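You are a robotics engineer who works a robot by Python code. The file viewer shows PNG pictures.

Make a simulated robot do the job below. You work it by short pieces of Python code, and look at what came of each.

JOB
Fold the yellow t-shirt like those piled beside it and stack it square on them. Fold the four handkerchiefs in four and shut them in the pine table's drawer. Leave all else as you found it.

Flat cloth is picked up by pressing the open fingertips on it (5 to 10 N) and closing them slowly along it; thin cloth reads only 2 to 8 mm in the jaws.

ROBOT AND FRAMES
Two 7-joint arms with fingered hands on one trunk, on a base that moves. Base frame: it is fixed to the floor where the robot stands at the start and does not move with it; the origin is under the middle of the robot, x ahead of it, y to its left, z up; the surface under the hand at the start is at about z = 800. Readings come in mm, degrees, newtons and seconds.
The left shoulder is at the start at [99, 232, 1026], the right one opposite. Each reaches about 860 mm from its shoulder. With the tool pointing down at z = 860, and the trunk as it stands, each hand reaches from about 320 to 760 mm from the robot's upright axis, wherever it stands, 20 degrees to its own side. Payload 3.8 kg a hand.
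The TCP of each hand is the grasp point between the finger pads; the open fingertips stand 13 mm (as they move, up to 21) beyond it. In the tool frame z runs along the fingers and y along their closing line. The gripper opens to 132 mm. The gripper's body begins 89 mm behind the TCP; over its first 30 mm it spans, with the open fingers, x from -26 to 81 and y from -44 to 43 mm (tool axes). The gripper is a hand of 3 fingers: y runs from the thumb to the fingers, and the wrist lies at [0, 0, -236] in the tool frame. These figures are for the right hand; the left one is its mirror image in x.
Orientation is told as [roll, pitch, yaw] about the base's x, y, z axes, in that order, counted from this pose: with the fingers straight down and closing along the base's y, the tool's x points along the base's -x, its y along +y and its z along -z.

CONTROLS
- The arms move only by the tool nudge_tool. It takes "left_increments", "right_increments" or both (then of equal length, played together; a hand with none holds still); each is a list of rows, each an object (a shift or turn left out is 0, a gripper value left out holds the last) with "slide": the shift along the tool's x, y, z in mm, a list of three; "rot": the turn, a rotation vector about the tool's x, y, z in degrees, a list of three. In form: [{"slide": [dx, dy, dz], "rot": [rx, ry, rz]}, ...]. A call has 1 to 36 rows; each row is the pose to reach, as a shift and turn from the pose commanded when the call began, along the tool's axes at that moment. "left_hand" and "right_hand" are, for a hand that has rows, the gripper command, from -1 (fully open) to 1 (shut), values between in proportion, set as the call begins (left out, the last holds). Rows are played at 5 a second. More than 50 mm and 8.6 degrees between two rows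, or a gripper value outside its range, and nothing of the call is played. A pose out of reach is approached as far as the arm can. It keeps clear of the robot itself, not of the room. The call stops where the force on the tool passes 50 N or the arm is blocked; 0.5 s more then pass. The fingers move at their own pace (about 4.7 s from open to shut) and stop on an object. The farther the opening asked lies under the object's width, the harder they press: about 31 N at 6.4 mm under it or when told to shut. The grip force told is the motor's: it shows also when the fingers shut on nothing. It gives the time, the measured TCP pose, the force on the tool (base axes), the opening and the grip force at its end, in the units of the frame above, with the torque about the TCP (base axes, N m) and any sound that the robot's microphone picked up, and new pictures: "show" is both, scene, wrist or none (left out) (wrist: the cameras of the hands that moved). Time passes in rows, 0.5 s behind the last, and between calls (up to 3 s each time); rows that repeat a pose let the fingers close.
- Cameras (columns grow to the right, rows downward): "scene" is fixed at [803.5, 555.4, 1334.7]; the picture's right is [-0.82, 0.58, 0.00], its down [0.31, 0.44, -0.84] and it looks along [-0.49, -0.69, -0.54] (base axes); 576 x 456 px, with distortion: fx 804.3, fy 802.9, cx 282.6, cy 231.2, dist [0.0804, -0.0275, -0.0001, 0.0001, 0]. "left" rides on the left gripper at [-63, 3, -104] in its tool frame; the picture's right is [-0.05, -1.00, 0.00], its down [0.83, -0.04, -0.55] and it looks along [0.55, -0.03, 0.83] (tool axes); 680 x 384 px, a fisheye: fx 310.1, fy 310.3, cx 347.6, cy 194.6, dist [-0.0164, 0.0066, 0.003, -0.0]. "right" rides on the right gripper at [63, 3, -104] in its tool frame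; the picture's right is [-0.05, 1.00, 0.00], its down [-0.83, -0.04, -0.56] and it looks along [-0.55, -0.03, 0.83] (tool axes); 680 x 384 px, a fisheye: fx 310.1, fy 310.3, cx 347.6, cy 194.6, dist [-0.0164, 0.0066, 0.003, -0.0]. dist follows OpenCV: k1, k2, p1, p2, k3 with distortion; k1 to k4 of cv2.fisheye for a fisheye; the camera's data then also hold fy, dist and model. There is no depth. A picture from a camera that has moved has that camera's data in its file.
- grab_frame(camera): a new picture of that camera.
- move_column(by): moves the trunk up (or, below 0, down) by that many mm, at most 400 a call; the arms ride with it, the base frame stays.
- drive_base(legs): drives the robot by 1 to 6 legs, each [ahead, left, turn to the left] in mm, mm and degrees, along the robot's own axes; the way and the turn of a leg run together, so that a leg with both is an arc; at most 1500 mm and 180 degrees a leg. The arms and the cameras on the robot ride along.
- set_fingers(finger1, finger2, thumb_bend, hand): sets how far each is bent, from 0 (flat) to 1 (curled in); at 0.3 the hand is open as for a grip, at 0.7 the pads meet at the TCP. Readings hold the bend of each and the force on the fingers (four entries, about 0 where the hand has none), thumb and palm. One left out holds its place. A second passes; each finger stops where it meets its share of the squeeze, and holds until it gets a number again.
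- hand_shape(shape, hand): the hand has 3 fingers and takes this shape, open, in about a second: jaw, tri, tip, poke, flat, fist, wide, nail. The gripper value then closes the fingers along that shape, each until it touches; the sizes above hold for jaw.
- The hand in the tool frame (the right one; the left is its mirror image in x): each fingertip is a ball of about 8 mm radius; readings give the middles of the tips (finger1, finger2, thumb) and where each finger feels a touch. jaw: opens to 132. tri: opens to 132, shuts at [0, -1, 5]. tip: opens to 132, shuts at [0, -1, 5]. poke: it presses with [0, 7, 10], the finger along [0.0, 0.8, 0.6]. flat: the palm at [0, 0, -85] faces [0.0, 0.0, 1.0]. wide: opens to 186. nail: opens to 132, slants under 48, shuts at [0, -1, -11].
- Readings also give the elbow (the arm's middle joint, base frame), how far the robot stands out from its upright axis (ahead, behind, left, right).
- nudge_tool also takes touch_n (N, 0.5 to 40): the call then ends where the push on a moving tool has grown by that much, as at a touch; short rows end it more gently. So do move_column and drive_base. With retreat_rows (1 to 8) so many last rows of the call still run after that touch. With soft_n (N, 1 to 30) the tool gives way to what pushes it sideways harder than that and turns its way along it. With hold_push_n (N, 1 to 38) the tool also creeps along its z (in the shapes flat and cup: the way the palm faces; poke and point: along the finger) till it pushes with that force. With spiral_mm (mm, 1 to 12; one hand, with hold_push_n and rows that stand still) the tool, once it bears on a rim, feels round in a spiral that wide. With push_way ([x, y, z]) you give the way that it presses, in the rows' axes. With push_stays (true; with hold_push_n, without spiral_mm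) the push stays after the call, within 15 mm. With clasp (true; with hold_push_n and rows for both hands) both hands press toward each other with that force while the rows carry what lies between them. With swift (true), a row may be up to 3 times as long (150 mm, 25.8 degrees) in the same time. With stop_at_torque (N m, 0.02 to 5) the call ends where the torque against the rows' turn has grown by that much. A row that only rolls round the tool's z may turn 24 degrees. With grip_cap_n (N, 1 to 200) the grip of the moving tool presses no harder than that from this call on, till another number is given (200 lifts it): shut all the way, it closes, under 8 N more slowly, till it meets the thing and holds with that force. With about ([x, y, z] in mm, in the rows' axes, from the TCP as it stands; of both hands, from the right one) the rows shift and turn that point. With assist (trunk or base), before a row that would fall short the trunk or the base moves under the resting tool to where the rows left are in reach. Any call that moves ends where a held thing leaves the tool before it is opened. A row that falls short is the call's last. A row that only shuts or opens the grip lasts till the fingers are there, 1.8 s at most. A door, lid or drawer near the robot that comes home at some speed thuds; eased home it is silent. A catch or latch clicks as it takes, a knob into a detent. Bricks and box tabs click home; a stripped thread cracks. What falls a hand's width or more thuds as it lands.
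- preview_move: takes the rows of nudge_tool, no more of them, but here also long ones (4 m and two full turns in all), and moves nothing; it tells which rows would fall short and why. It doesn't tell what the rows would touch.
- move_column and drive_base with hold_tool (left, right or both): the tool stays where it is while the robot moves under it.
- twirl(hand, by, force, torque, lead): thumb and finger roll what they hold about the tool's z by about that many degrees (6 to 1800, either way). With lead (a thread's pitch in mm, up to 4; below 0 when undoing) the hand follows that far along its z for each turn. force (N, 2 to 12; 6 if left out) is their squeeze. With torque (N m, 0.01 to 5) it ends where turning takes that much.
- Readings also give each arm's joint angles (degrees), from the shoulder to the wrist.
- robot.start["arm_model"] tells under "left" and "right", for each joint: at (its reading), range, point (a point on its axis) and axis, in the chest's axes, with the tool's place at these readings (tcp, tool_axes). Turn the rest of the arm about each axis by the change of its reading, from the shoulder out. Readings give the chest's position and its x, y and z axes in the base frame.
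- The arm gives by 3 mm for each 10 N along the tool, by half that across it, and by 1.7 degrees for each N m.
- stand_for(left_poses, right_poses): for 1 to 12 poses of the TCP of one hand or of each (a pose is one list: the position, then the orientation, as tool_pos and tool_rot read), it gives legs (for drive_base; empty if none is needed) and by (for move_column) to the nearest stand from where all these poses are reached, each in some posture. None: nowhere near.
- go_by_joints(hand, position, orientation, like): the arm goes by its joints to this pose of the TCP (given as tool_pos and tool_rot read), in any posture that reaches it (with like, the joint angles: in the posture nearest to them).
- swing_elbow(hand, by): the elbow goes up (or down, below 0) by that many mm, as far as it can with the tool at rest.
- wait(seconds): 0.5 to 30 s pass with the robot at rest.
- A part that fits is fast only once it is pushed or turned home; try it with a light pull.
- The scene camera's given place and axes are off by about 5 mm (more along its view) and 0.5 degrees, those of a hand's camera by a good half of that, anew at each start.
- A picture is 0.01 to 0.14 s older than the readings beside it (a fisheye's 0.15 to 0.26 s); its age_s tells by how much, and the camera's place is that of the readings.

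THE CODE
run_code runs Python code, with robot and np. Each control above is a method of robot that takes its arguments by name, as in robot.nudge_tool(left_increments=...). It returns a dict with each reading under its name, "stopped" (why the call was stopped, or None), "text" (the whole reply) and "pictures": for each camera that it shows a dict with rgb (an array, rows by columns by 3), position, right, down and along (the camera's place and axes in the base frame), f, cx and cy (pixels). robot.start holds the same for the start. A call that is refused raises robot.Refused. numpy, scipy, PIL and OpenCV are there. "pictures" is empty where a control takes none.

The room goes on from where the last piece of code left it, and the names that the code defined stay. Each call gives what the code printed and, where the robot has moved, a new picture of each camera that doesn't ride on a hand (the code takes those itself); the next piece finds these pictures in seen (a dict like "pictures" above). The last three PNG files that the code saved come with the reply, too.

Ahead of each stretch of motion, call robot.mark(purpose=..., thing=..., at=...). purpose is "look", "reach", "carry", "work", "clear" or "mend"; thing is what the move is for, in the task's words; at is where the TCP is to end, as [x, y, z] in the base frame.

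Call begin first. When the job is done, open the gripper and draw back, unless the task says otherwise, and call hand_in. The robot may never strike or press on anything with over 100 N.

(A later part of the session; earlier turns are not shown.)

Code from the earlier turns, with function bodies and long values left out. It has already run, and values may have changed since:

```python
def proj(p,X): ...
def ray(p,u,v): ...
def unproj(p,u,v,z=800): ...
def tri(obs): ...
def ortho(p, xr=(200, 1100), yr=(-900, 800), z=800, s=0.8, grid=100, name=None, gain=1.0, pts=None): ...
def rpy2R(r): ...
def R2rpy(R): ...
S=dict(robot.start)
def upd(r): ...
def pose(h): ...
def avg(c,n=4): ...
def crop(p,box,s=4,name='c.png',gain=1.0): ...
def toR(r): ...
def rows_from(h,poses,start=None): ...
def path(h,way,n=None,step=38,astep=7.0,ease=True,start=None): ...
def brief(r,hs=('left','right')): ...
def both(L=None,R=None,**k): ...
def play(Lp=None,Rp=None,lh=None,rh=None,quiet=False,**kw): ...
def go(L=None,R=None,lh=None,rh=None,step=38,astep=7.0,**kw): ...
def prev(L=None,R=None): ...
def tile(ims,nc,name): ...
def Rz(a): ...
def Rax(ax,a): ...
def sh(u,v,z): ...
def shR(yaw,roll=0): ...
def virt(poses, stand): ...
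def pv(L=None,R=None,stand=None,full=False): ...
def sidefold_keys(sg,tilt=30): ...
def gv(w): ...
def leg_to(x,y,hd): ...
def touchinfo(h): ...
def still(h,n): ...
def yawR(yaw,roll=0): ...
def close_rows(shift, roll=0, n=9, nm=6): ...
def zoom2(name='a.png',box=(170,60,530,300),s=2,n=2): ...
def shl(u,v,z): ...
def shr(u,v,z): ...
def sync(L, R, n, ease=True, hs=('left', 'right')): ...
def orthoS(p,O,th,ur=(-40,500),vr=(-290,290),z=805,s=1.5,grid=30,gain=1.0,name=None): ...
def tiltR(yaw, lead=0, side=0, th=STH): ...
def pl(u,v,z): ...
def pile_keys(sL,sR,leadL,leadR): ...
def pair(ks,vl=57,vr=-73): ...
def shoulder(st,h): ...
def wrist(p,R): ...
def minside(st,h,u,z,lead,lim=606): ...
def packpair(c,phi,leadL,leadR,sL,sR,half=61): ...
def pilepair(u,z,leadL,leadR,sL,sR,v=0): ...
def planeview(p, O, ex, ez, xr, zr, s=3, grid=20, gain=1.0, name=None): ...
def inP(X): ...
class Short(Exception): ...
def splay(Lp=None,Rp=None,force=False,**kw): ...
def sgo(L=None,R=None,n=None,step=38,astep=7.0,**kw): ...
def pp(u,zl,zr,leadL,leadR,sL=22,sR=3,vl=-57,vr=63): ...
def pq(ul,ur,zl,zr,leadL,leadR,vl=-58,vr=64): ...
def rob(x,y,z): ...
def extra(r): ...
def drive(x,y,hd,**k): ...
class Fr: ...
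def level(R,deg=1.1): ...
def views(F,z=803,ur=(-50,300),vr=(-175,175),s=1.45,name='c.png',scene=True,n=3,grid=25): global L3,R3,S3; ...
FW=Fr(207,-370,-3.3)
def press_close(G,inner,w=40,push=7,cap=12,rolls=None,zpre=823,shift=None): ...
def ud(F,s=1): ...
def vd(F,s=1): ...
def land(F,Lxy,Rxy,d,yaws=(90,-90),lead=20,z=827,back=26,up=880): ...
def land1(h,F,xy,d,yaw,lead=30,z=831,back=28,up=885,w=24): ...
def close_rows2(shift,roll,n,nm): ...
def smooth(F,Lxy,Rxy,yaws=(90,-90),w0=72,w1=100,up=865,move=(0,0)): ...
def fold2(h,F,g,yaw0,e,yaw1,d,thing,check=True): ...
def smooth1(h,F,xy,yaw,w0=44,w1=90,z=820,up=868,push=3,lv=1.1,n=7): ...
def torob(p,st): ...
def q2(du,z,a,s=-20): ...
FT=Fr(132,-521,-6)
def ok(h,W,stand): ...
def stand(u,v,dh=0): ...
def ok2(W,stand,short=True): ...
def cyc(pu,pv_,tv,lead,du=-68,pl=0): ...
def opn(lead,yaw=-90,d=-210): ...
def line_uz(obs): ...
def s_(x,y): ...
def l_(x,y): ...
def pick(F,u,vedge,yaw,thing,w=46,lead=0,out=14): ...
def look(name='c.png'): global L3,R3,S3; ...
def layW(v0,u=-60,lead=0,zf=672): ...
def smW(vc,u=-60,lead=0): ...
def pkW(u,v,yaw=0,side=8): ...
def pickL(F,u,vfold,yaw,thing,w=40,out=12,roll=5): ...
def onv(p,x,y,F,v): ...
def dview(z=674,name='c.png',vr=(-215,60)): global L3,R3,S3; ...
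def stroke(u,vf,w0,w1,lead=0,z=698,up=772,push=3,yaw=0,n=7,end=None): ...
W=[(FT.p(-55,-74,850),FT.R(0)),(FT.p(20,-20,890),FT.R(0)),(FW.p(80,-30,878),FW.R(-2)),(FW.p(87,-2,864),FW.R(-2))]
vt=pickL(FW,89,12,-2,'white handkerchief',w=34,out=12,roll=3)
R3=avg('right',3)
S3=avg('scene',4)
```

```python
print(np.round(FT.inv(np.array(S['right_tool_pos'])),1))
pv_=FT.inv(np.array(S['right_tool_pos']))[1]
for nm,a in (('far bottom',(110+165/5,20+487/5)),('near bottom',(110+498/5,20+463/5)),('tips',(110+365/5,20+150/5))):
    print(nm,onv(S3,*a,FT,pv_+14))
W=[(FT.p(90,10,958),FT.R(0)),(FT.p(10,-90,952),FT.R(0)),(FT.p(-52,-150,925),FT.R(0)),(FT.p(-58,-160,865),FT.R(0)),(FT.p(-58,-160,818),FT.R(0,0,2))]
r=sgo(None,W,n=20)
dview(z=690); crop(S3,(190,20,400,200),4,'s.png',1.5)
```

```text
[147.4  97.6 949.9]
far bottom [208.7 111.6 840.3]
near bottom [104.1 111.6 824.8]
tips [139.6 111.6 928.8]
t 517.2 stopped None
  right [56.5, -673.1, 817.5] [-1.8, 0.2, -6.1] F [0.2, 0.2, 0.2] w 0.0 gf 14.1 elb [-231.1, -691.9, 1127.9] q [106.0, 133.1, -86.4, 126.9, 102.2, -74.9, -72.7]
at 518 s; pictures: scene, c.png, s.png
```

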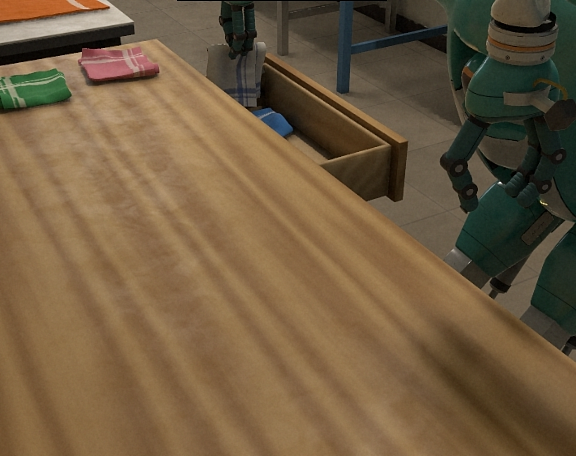

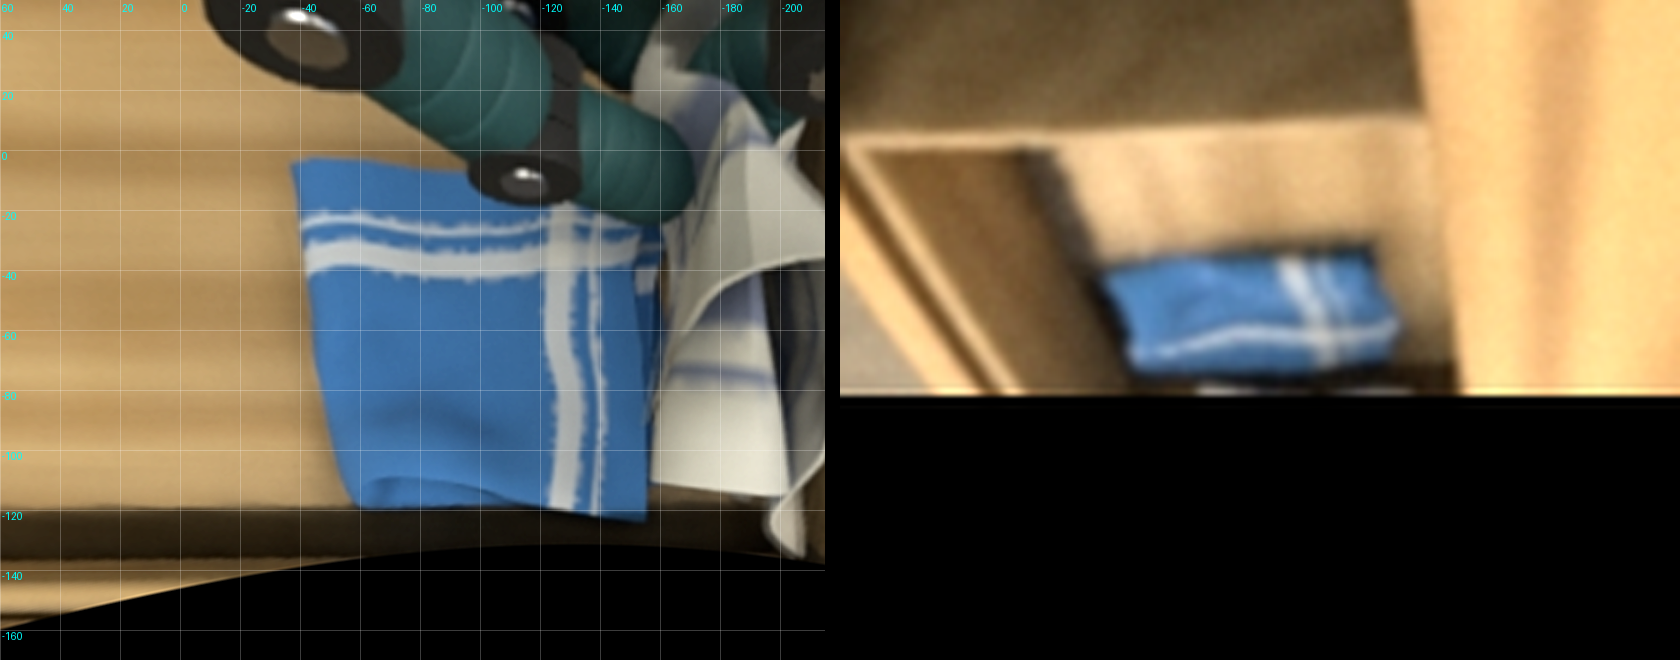

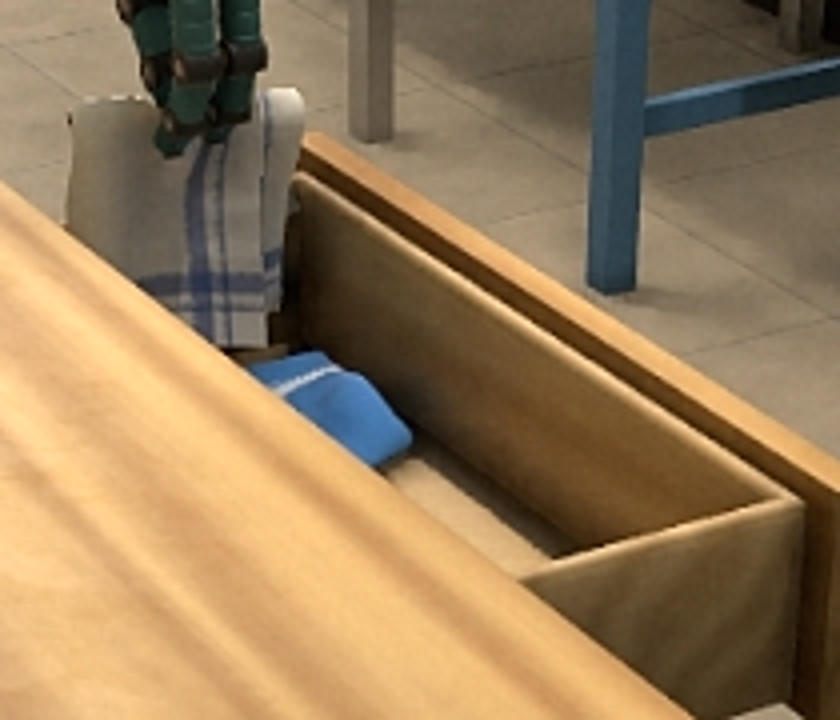

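```python
ks=[(-148,806,4),(-138,794,7),(-120,783,11),(-100,768,16),(-82,750,21),(-68,732,25),(-58,719,28)]
W=[(FT.p(-58,v,z),FT.R(0,0,a)) for v,z,a in ks]
r=sgo(None,W,n=12)
dview(z=690); crop(R3,(130,0,550,290),2.5,'r.png',1.5)
```

```text
t 521.4 stopped None
  right [69.2, -573.1, 719.4] [-28.4, -0.3, -6.1] F [-0.2, 0.2, -0.2] w 0.0 gf 14.4 elb [-72.8, -716.0, 960.1] q [48.5, 85.2, -32.4, 143.7, 62.4, -112.0, -20.9]
at 521 s; pictures: scene, c.png, r.png
```

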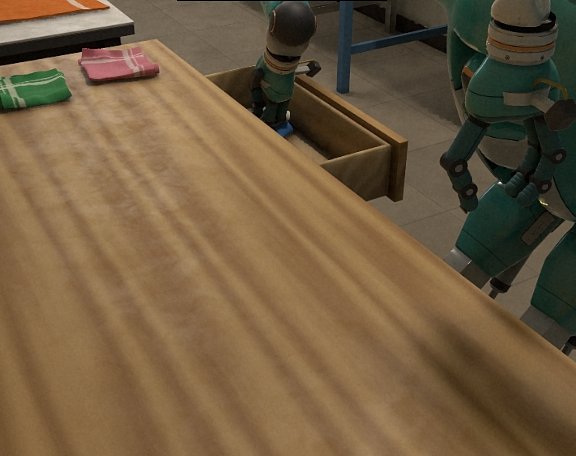

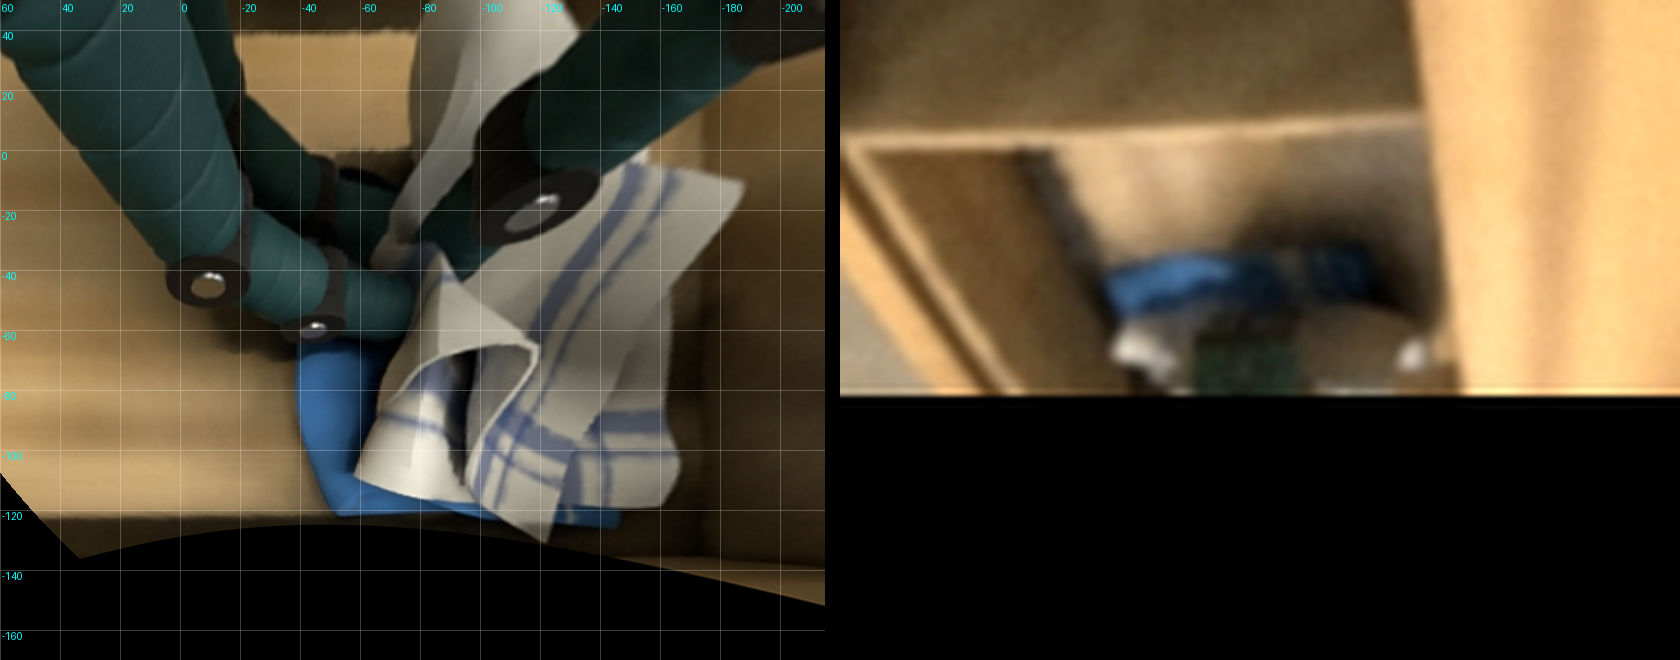

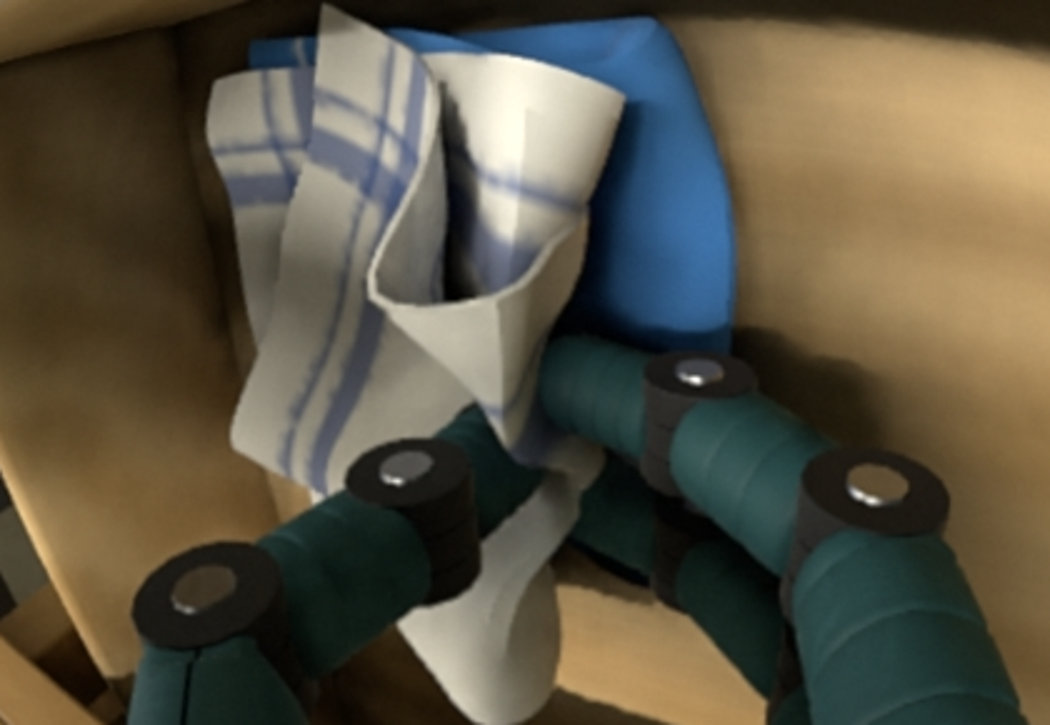

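```python
r=sgo(None,[(FT.p(-58,-49,712),FT.R(0,0,15)),(FT.p(-58,-48,704),level(FT.R(0),1.1))],n=6,quiet=True)
r=upd(robot.nudge_tool(right_increments=still('right',5),hold_push_n=3)); brief(r,['right'])
robot.mark(purpose='clear',thing='white handkerchief: let go and draw flat',at=[float(x) for x in FT.p(-60,-80,780)])
r=upd(robot.nudge_tool(right_increments=[{'slide':[0,float(-17*min(1,(i+1)/8)),0],'rot':[0,0,0]} for i in range(9)],right_hand=gv(44),hold_push_n=2.5)); brief(r,['right'])
p=FT.inv(np.array(S['right_tool_pos']))
r=sgo(None,[(FT.p(p[0],p[1],740),FT.R(0)),(FT.p(-60,-82,782),FT.R(0))],n=5,quiet=True)
dview(z=695); crop(R3,(130,0,550,290),2.5,'r.png',1.3); crop(S3,(200,50,350,170),5,'s.png',1.5)
```

```text
t 524.2 stopped None
  right [68.8, -562.6, 700.0] [1.1, 0.0, -5.7] F [0.0, 0.2, 0.3] w 0.0 gf 14.7 elb [-110.1, -697.0, 1138.1] q [26.2, 120.0, -26.9, 136.2, 88.0, -46.7, -41.2]
t 526.1 stopped None
  right [66.8, -578.7, 695.8] [1.1, -0.1, -5.7] F [-0.1, 0.4, 0.7] w 44.0 gf 0.0 elb [-109.8, -692.0, 1147.9] q [26.2, 122.2, -30.4, 134.4, 89.7, -42.8, -45.2]
at 528 s; pictures: scene, c.png, r.png, s.png
```

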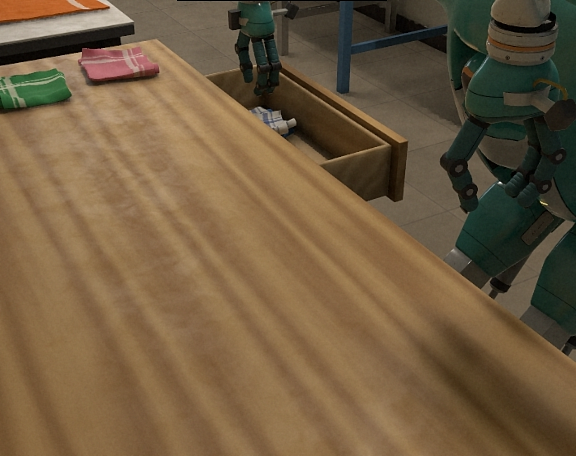

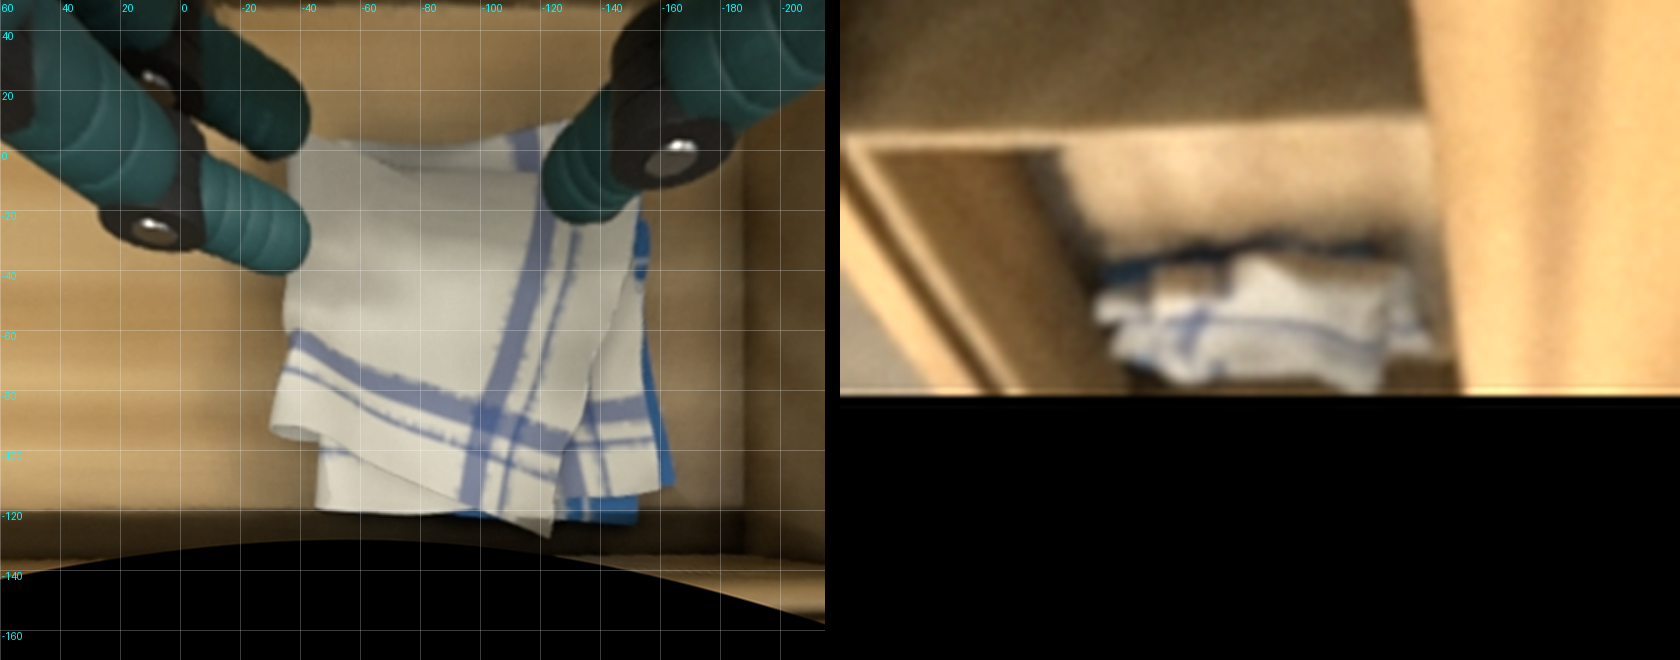

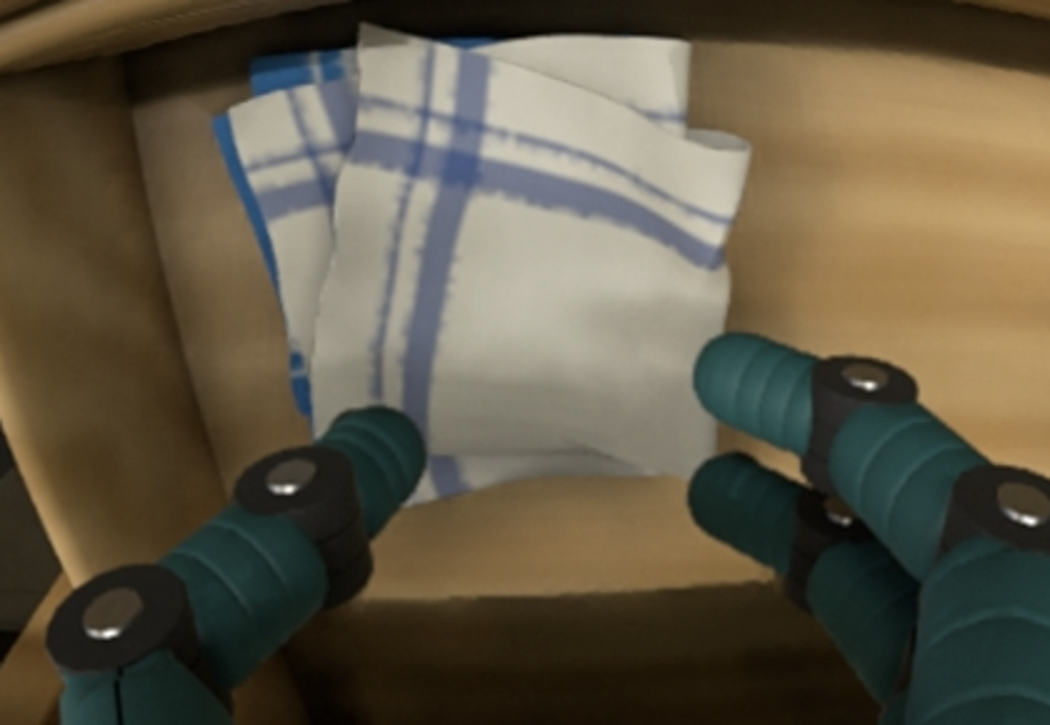

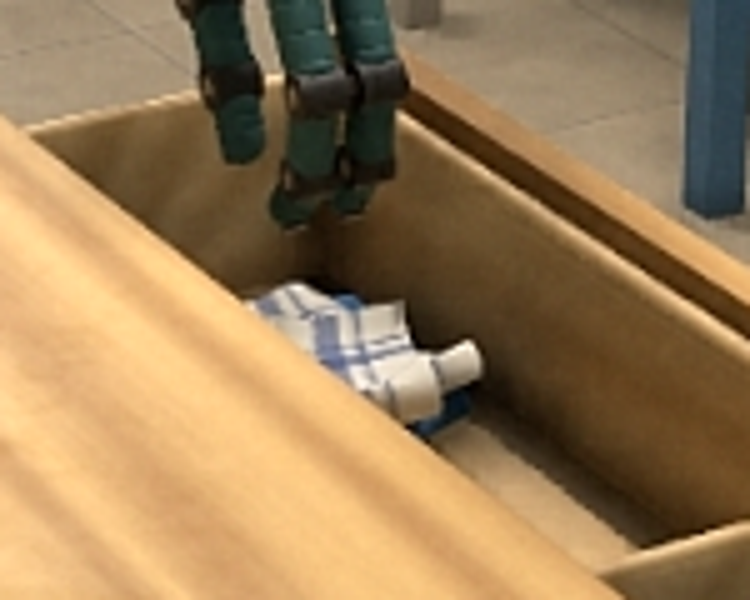

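```python
robot.mark(purpose='work',thing='white handkerchief: brush the top layer into line',at=[float(x) for x in FT.p(-86,-116,699)])
r=sgo(None,[(FT.p(-88,-86,740),FT.R(-4,2)),(FT.p(-90,-88,716),FT.R(-5,2))],n=8,rh=gv(6),quiet=True)
r=sgo(None,[(FT.p(-90,-88,699),FT.R(-5,2))],n=3)
r=sgo(None,[(FT.p(-85,-115,699),FT.R(6,2))],n=6)
r=sgo(None,[(FT.p(-85,-115,730),FT.R(6,2)),(FT.p(-62,-100,790),FT.R(0))],n=6,rh=gv(34),quiet=True)
dview(z=695); crop(R3,(130,0,550,290),2.5,'r.png',1.3); crop(S3,(200,50,350,170),5,'s.png',1.5)
```

```text
t 530.6 stopped None
  right [33.6, -598.6, 698.6] [-0.1, 2.1, -10.9] F [0.2, -0.2, 0.3] w 5.6 gf 0.1 elb [-121.0, -680.9, 1172.0] q [33.5, 127.4, -43.5, 136.4, 91.4, -38.8, -45.0]
t 532.2 stopped None
  right [34.8, -626.8, 699.8] [-0.1, 1.9, -0.4] F [-0.1, -0.1, 0.0] w 5.6 gf 0.0 elb [-124.0, -677.0, 1179.1] q [34.5, 128.9, -47.4, 132.5, 96.5, -36.6, -64.0]
at 534 s; pictures: scene, c.png, r.png, s.png
```

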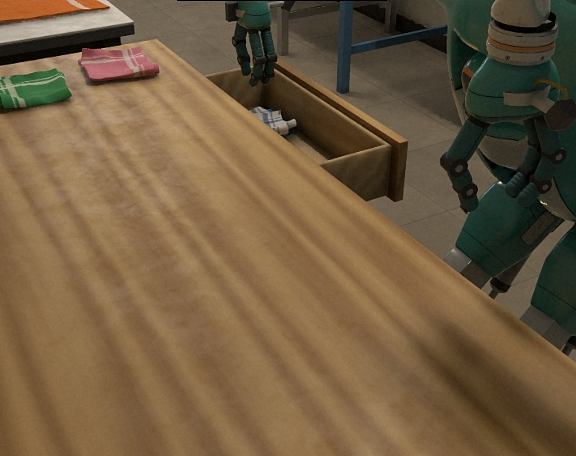

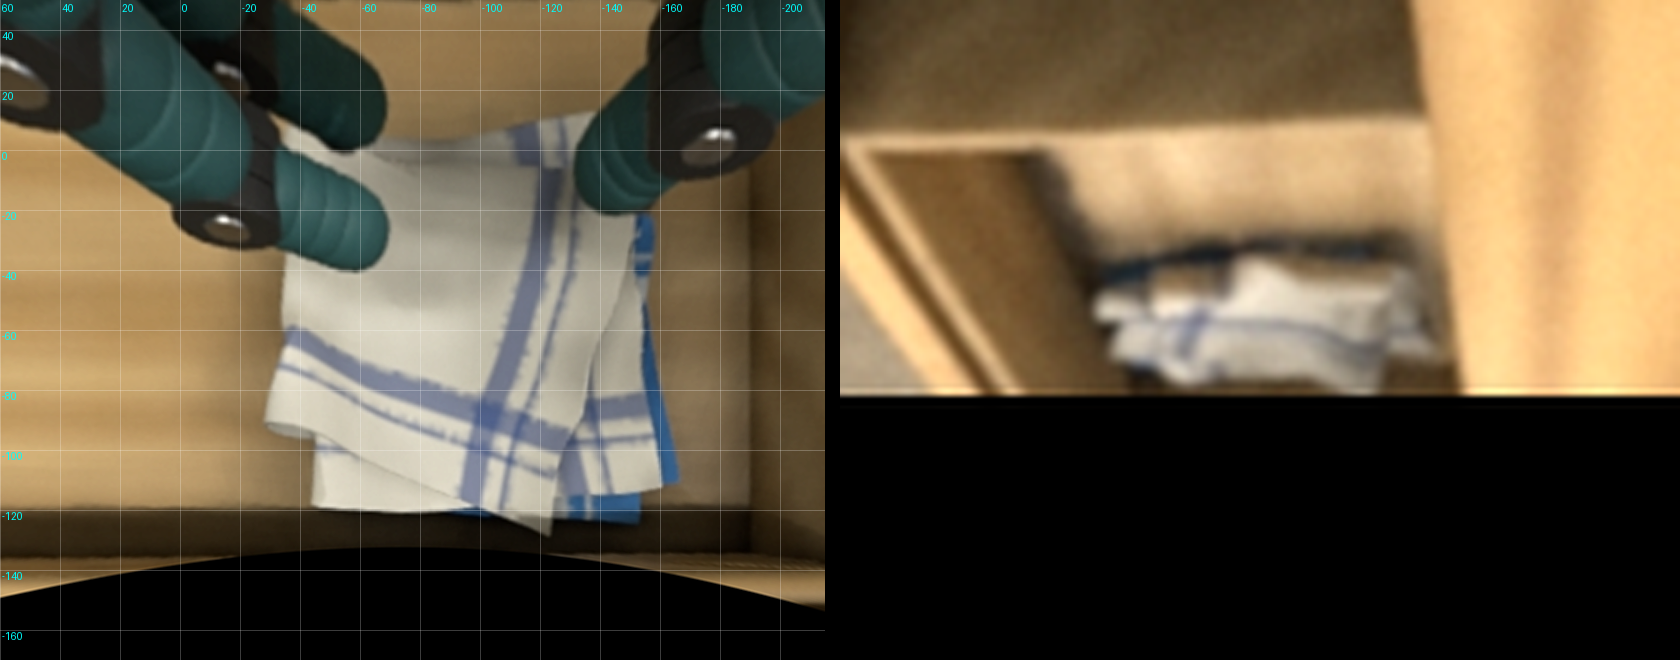

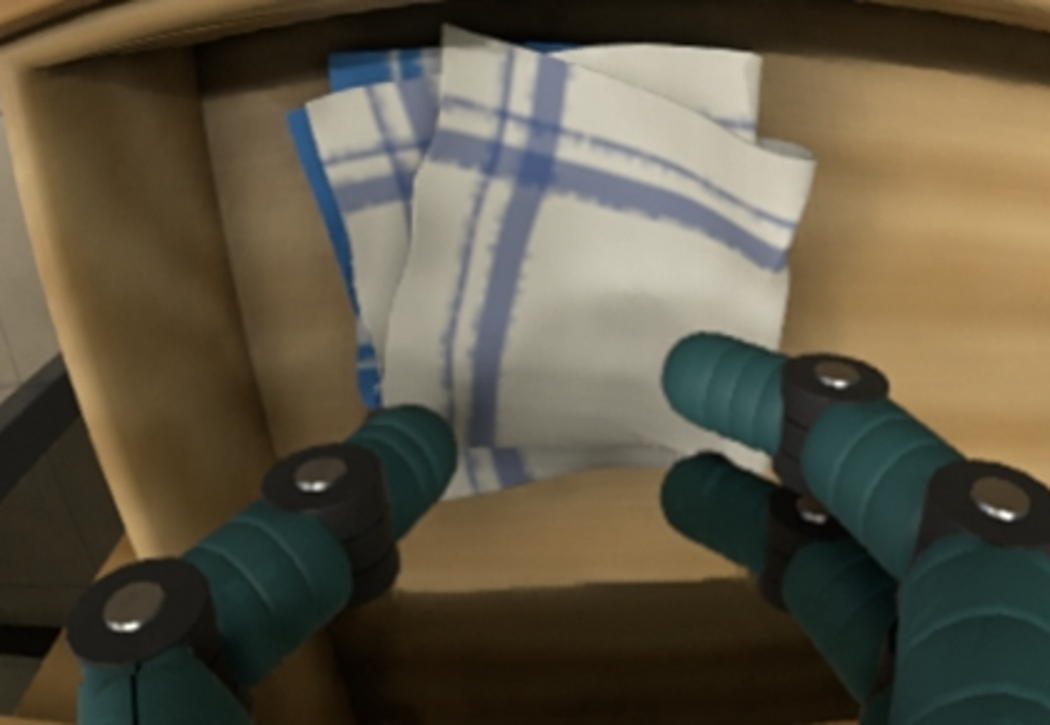

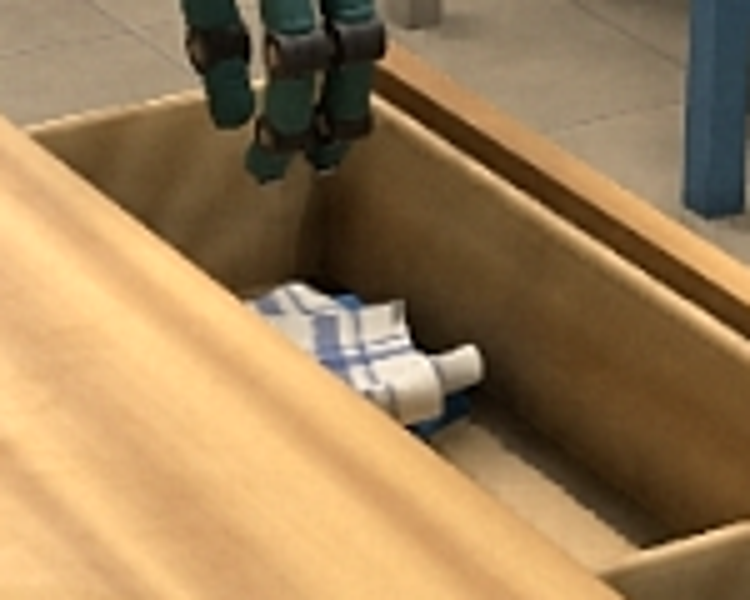

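```python
r=sgo(None,[(FT.p(-88,-88,740),FT.R(-4,1)),(FT.p(-90,-88,712),FT.R(-5,1))],n=7,rh=gv(6),quiet=True)
r=sgo(None,[(FT.p(-90,-88,694),FT.R(-5,1))],n=3,quiet=True)
r=upd(robot.nudge_tool(right_increments=still('right',5),hold_push_n=2.5)); brief(r,['right']); print(S.get('right_mean force'),S['right_finger forces'])
R3=avg('right',2); crop(R3,(130,0,550,290),2.5,'r.png',1.6)
```

```text
t 538.3 stopped None
  right [33.6, -599.1, 694.9] [-0.3, 1.1, -10.8] F [-0.2, 0.5, 3.1] w 6.8 gf 0.1 elb [-125.8, -686.1, 1166.1] q [36.7, 126.0, -47.0, 137.0, 87.8, -39.3, -42.9]
[-0.21, 0.56, 3.02] [0.0, 0.1, 0.0, 0.0, 0.0, 0.0]
at 538 s; pictures: scene, r.png
```

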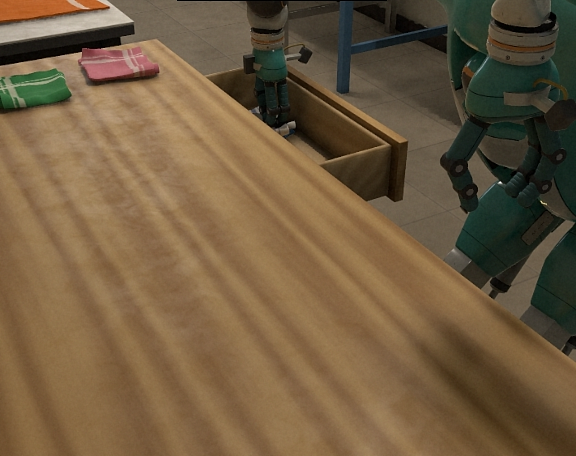

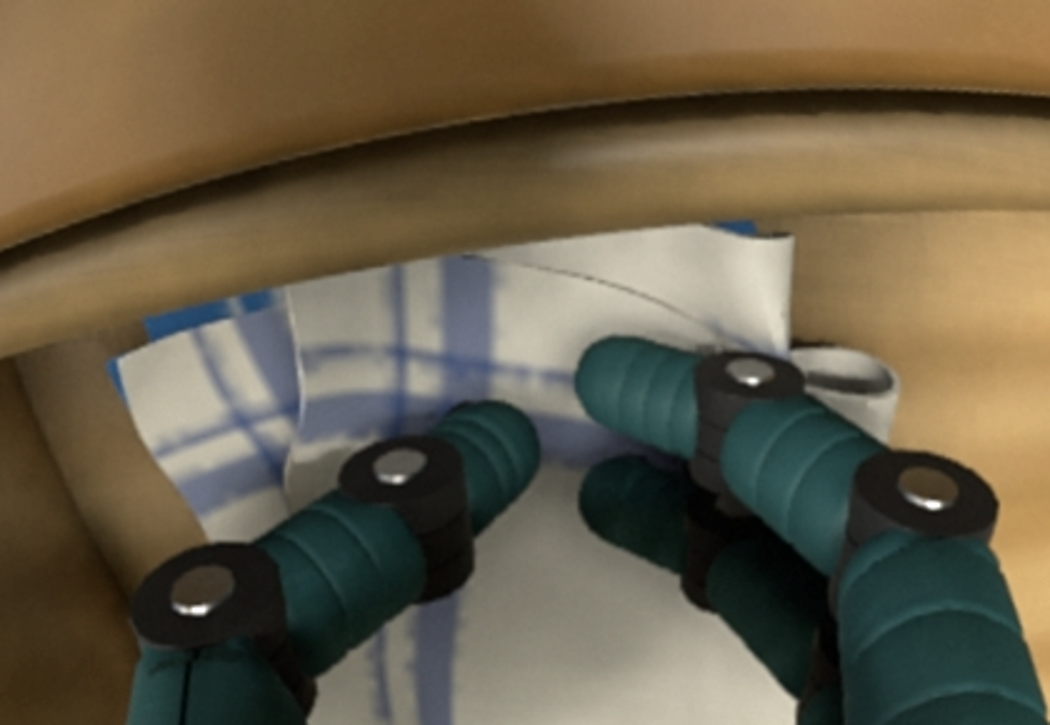

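```python
Rp=avg('right',2)
p0,Rc=pose('right')
d=Rc.T@(ud(FT,3)+vd(FT,-15))
r=upd(robot.nudge_tool(right_increments=[{'slide':[float(d[0]*t),float(d[1]*t),0],'rot':[0,0,float(-6*t)]} for t in (0.15,0.4,0.7,1,1)],hold_push_n=1.5)); brief(r,['right'])
R3=avg('right',2)
ims=[orthoS(p,FT.O,FT.th,ur=(-140,-20),vr=(-190,-10),z=688,s=4.5,grid=20,gain=1.6) for p in (Rp,R3)]
tile(ims,2,'c.png')
```

```text
t 539.5 stopped None
  right [35.2, -614.3, 695.8] [-0.1, 1.1, -5.1] F [-0.2, 0.7, 1.5] w 5.6 gf 0.1 elb [-127.0, -683.1, 1171.0] q [36.9, 127.1, -48.7, 134.6, 91.3, -37.5, -53.8]
at 540 s; pictures: scene, c.png
```

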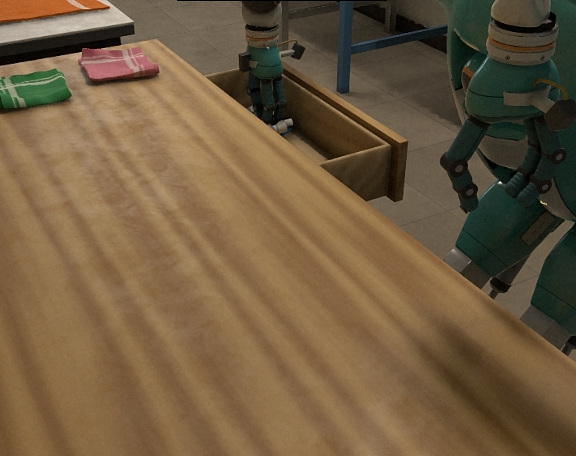

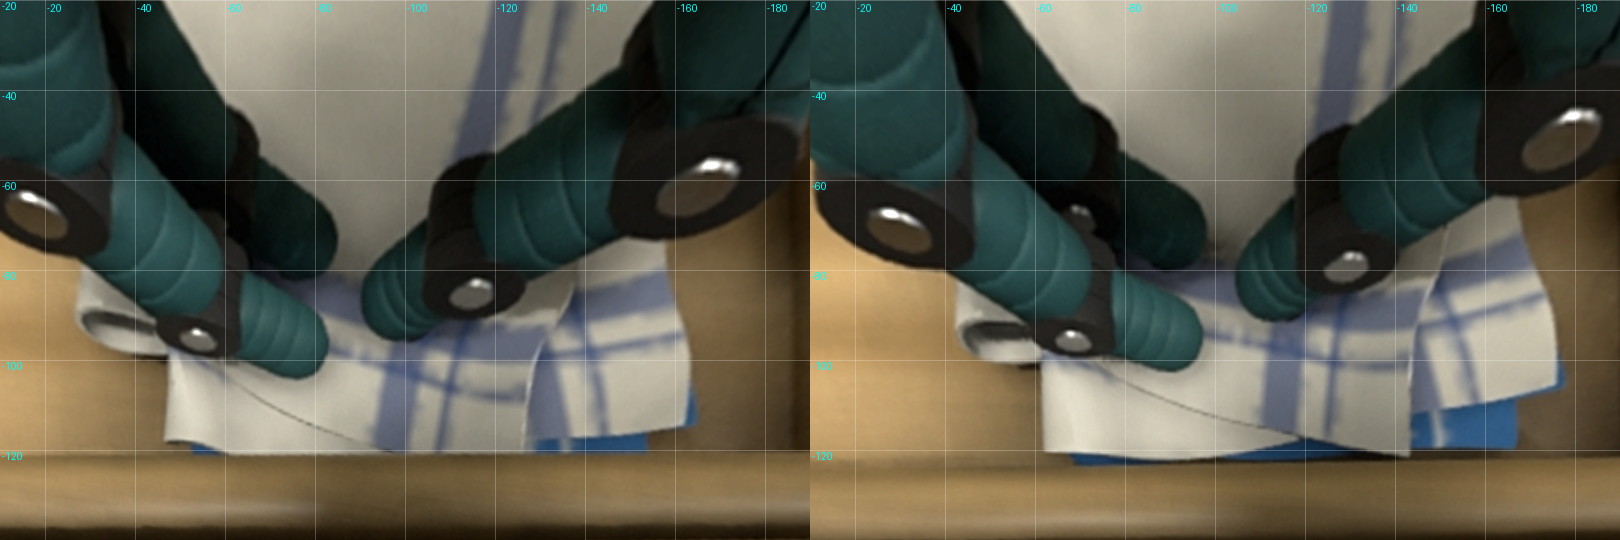

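```python
p=FT.inv(np.array(S['right_tool_pos']))
r=sgo(None,[(FT.p(p[0],p[1],725),FT.R(1,1)),(FT.p(-72,-128,765),FT.R(0))],n=6,rh=gv(30),quiet=True)
R3=avg('right',4); S3=avg('scene',10); L3=avg('left',6)
orthoS(R3,FT.O,FT.th,ur=(-145,20),vr=(-205,-20),z=690,s=5,grid=20,gain=1.4,name='c.png')
crop(R3,(200,0,520,240),3.5,'r.png',1.4); crop(S3,(240,90,310,145),14,'s.png',1.7)
```

```text
at 541 s; pictures: scene, c.png, r.png, s.png
```

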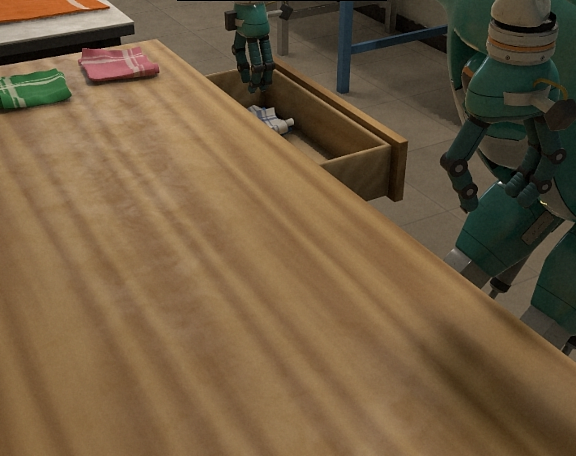

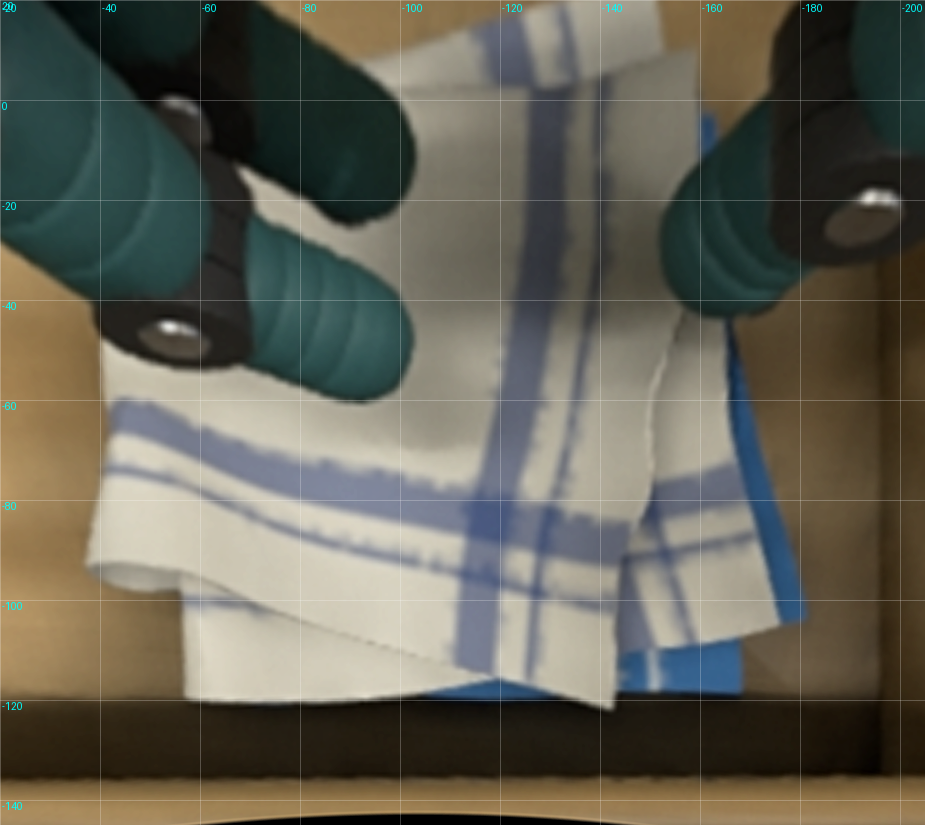

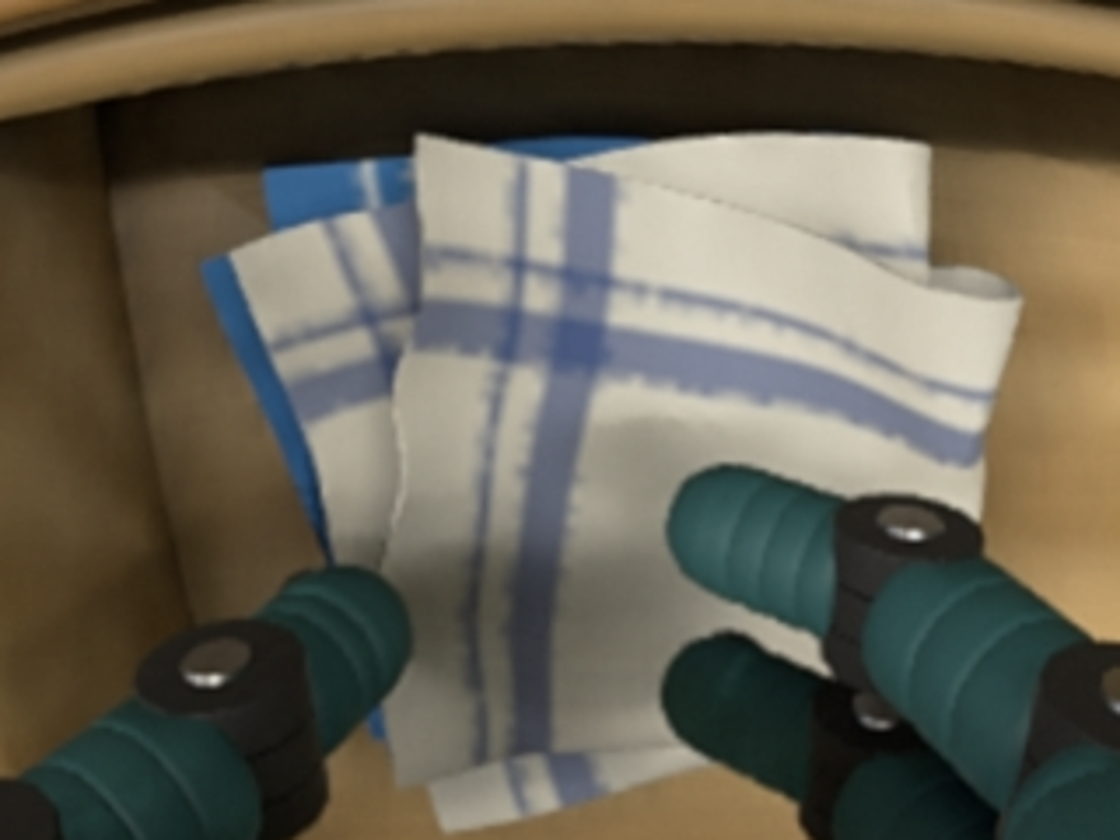

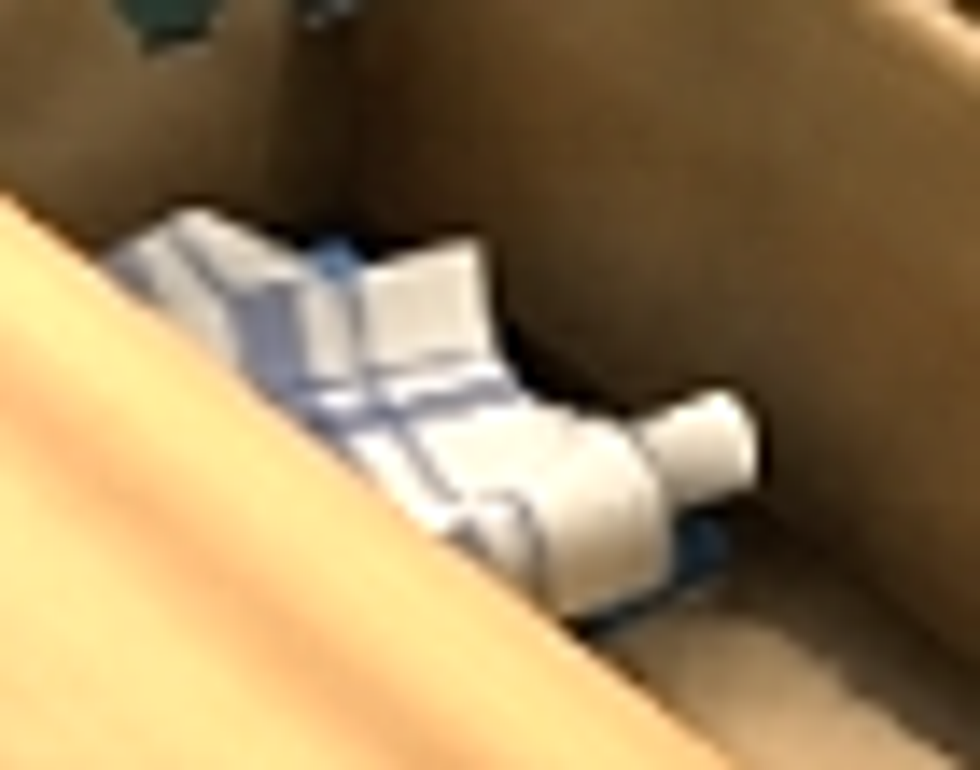

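```python
def s_(x,y): return (240+x/14-0.46,90+y/14-0.46)
def r_(x,y): return (200+x/3.5-0.36,y/3.5-0.36)
for nm,a,b in (('top corner',(480,240),(417,135)),('blue bottom corner',(335,243),(203,262)),('edge at wide stripe',(268,285),(413,322)),('edge peak',(190,210),(400,480)),('inner loop',(745,430),(930,145)),('outer loop',(665,530),(1020,297)),('stripe cross',(315,412),(582,340))):
    X=tri([(S3,*s_(*a)),(R3,*r_(*b))]); print(nm,np.round(FT.inv(X[0]),1),np.round(X[1],1))
```

```text
top corner [-130.3 -137.   687.6] [10.3 10.3]
blue bottom corner [-117.5 -171.1  681.9] [18.3 18.3]
edge at wide stripe [ -98.3 -139.6  688.8] [10.7 10.7]
edge peak [ -81.5 -138.5  707.7] [15.6 15.6]
inner loop [-127.   -53.3  691.4] [8.3 8.3]
outer loop [-101.9  -33.5  691.5] [9.6 9.6]
stripe cross [ -91.1 -111.4  681.9] [10. 10.]
at 541 s; pictures: none, as the robot has not moved
```

```python
Rs=level(FT.R(0,-5),1.3); w0=28; vt=-68-(w0/2+8)
robot.mark(purpose='work',thing='white handkerchief: draw the top layer into line',at=[float(x) for x in FT.p(-98,vt-16,695)])
r=sgo(None,[(FT.p(-94,vt-5,740),Rs),(FT.p(-98,vt,712),Rs)],n=5,rh=gv(w0),quiet=True)
r=sgo(None,[(FT.p(-98,vt,696),Rs)],n=3,quiet=True,touch_n=4)
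r=upd(robot.nudge_tool(right_increments=still('right',4),hold_push_n=4)); brief(r,['right']); print(S['right_moment'])
Rp=avg('right',2)
r=upd(robot.nudge_tool(right_increments=[{'slide':[0,float(-7*min(1,(i+1)/3)),0],'rot':[0,0,0]} for i in range(4)],right_hand=gv(w0+14),hold_push_n=4)); brief(r,['right']); print(S['right_moment'])
R3=avg('right',2)
ims=[orthoS(p,FT.O,FT.th,ur=(-140,-20),vr=(-200,-20),z=686,s=4.5,grid=20,gain=1.6) for p in (Rp,R3)]
tile(ims,2,'c.png')
```

```text
t 544.8 stopped None
  right [25.4, -600.3, 694.6] [1.0, -5.0, -5.9] F [0.1, 0.1, 2.2] w 27.6 gf 0.0 elb [-132.0, -673.1, 1187.1] q [36.9, 131.0, -54.7, 140.9, 75.9, -26.9, -40.5]
[0.01, 0.06, 0.02]
t 546.1 stopped None
  right [24.9, -607.0, 693.3] [1.0, -5.0, -5.9] F [0.1, 0.6, 1.6] w 31.0 gf 5.7 elb [-131.1, -672.0, 1188.0] q [36.4, 131.2, -55.3, 139.8, 77.2, -25.7, -42.5]
[0.01, 0.03, 0.01]
at 546 s; pictures: scene, c.png
```

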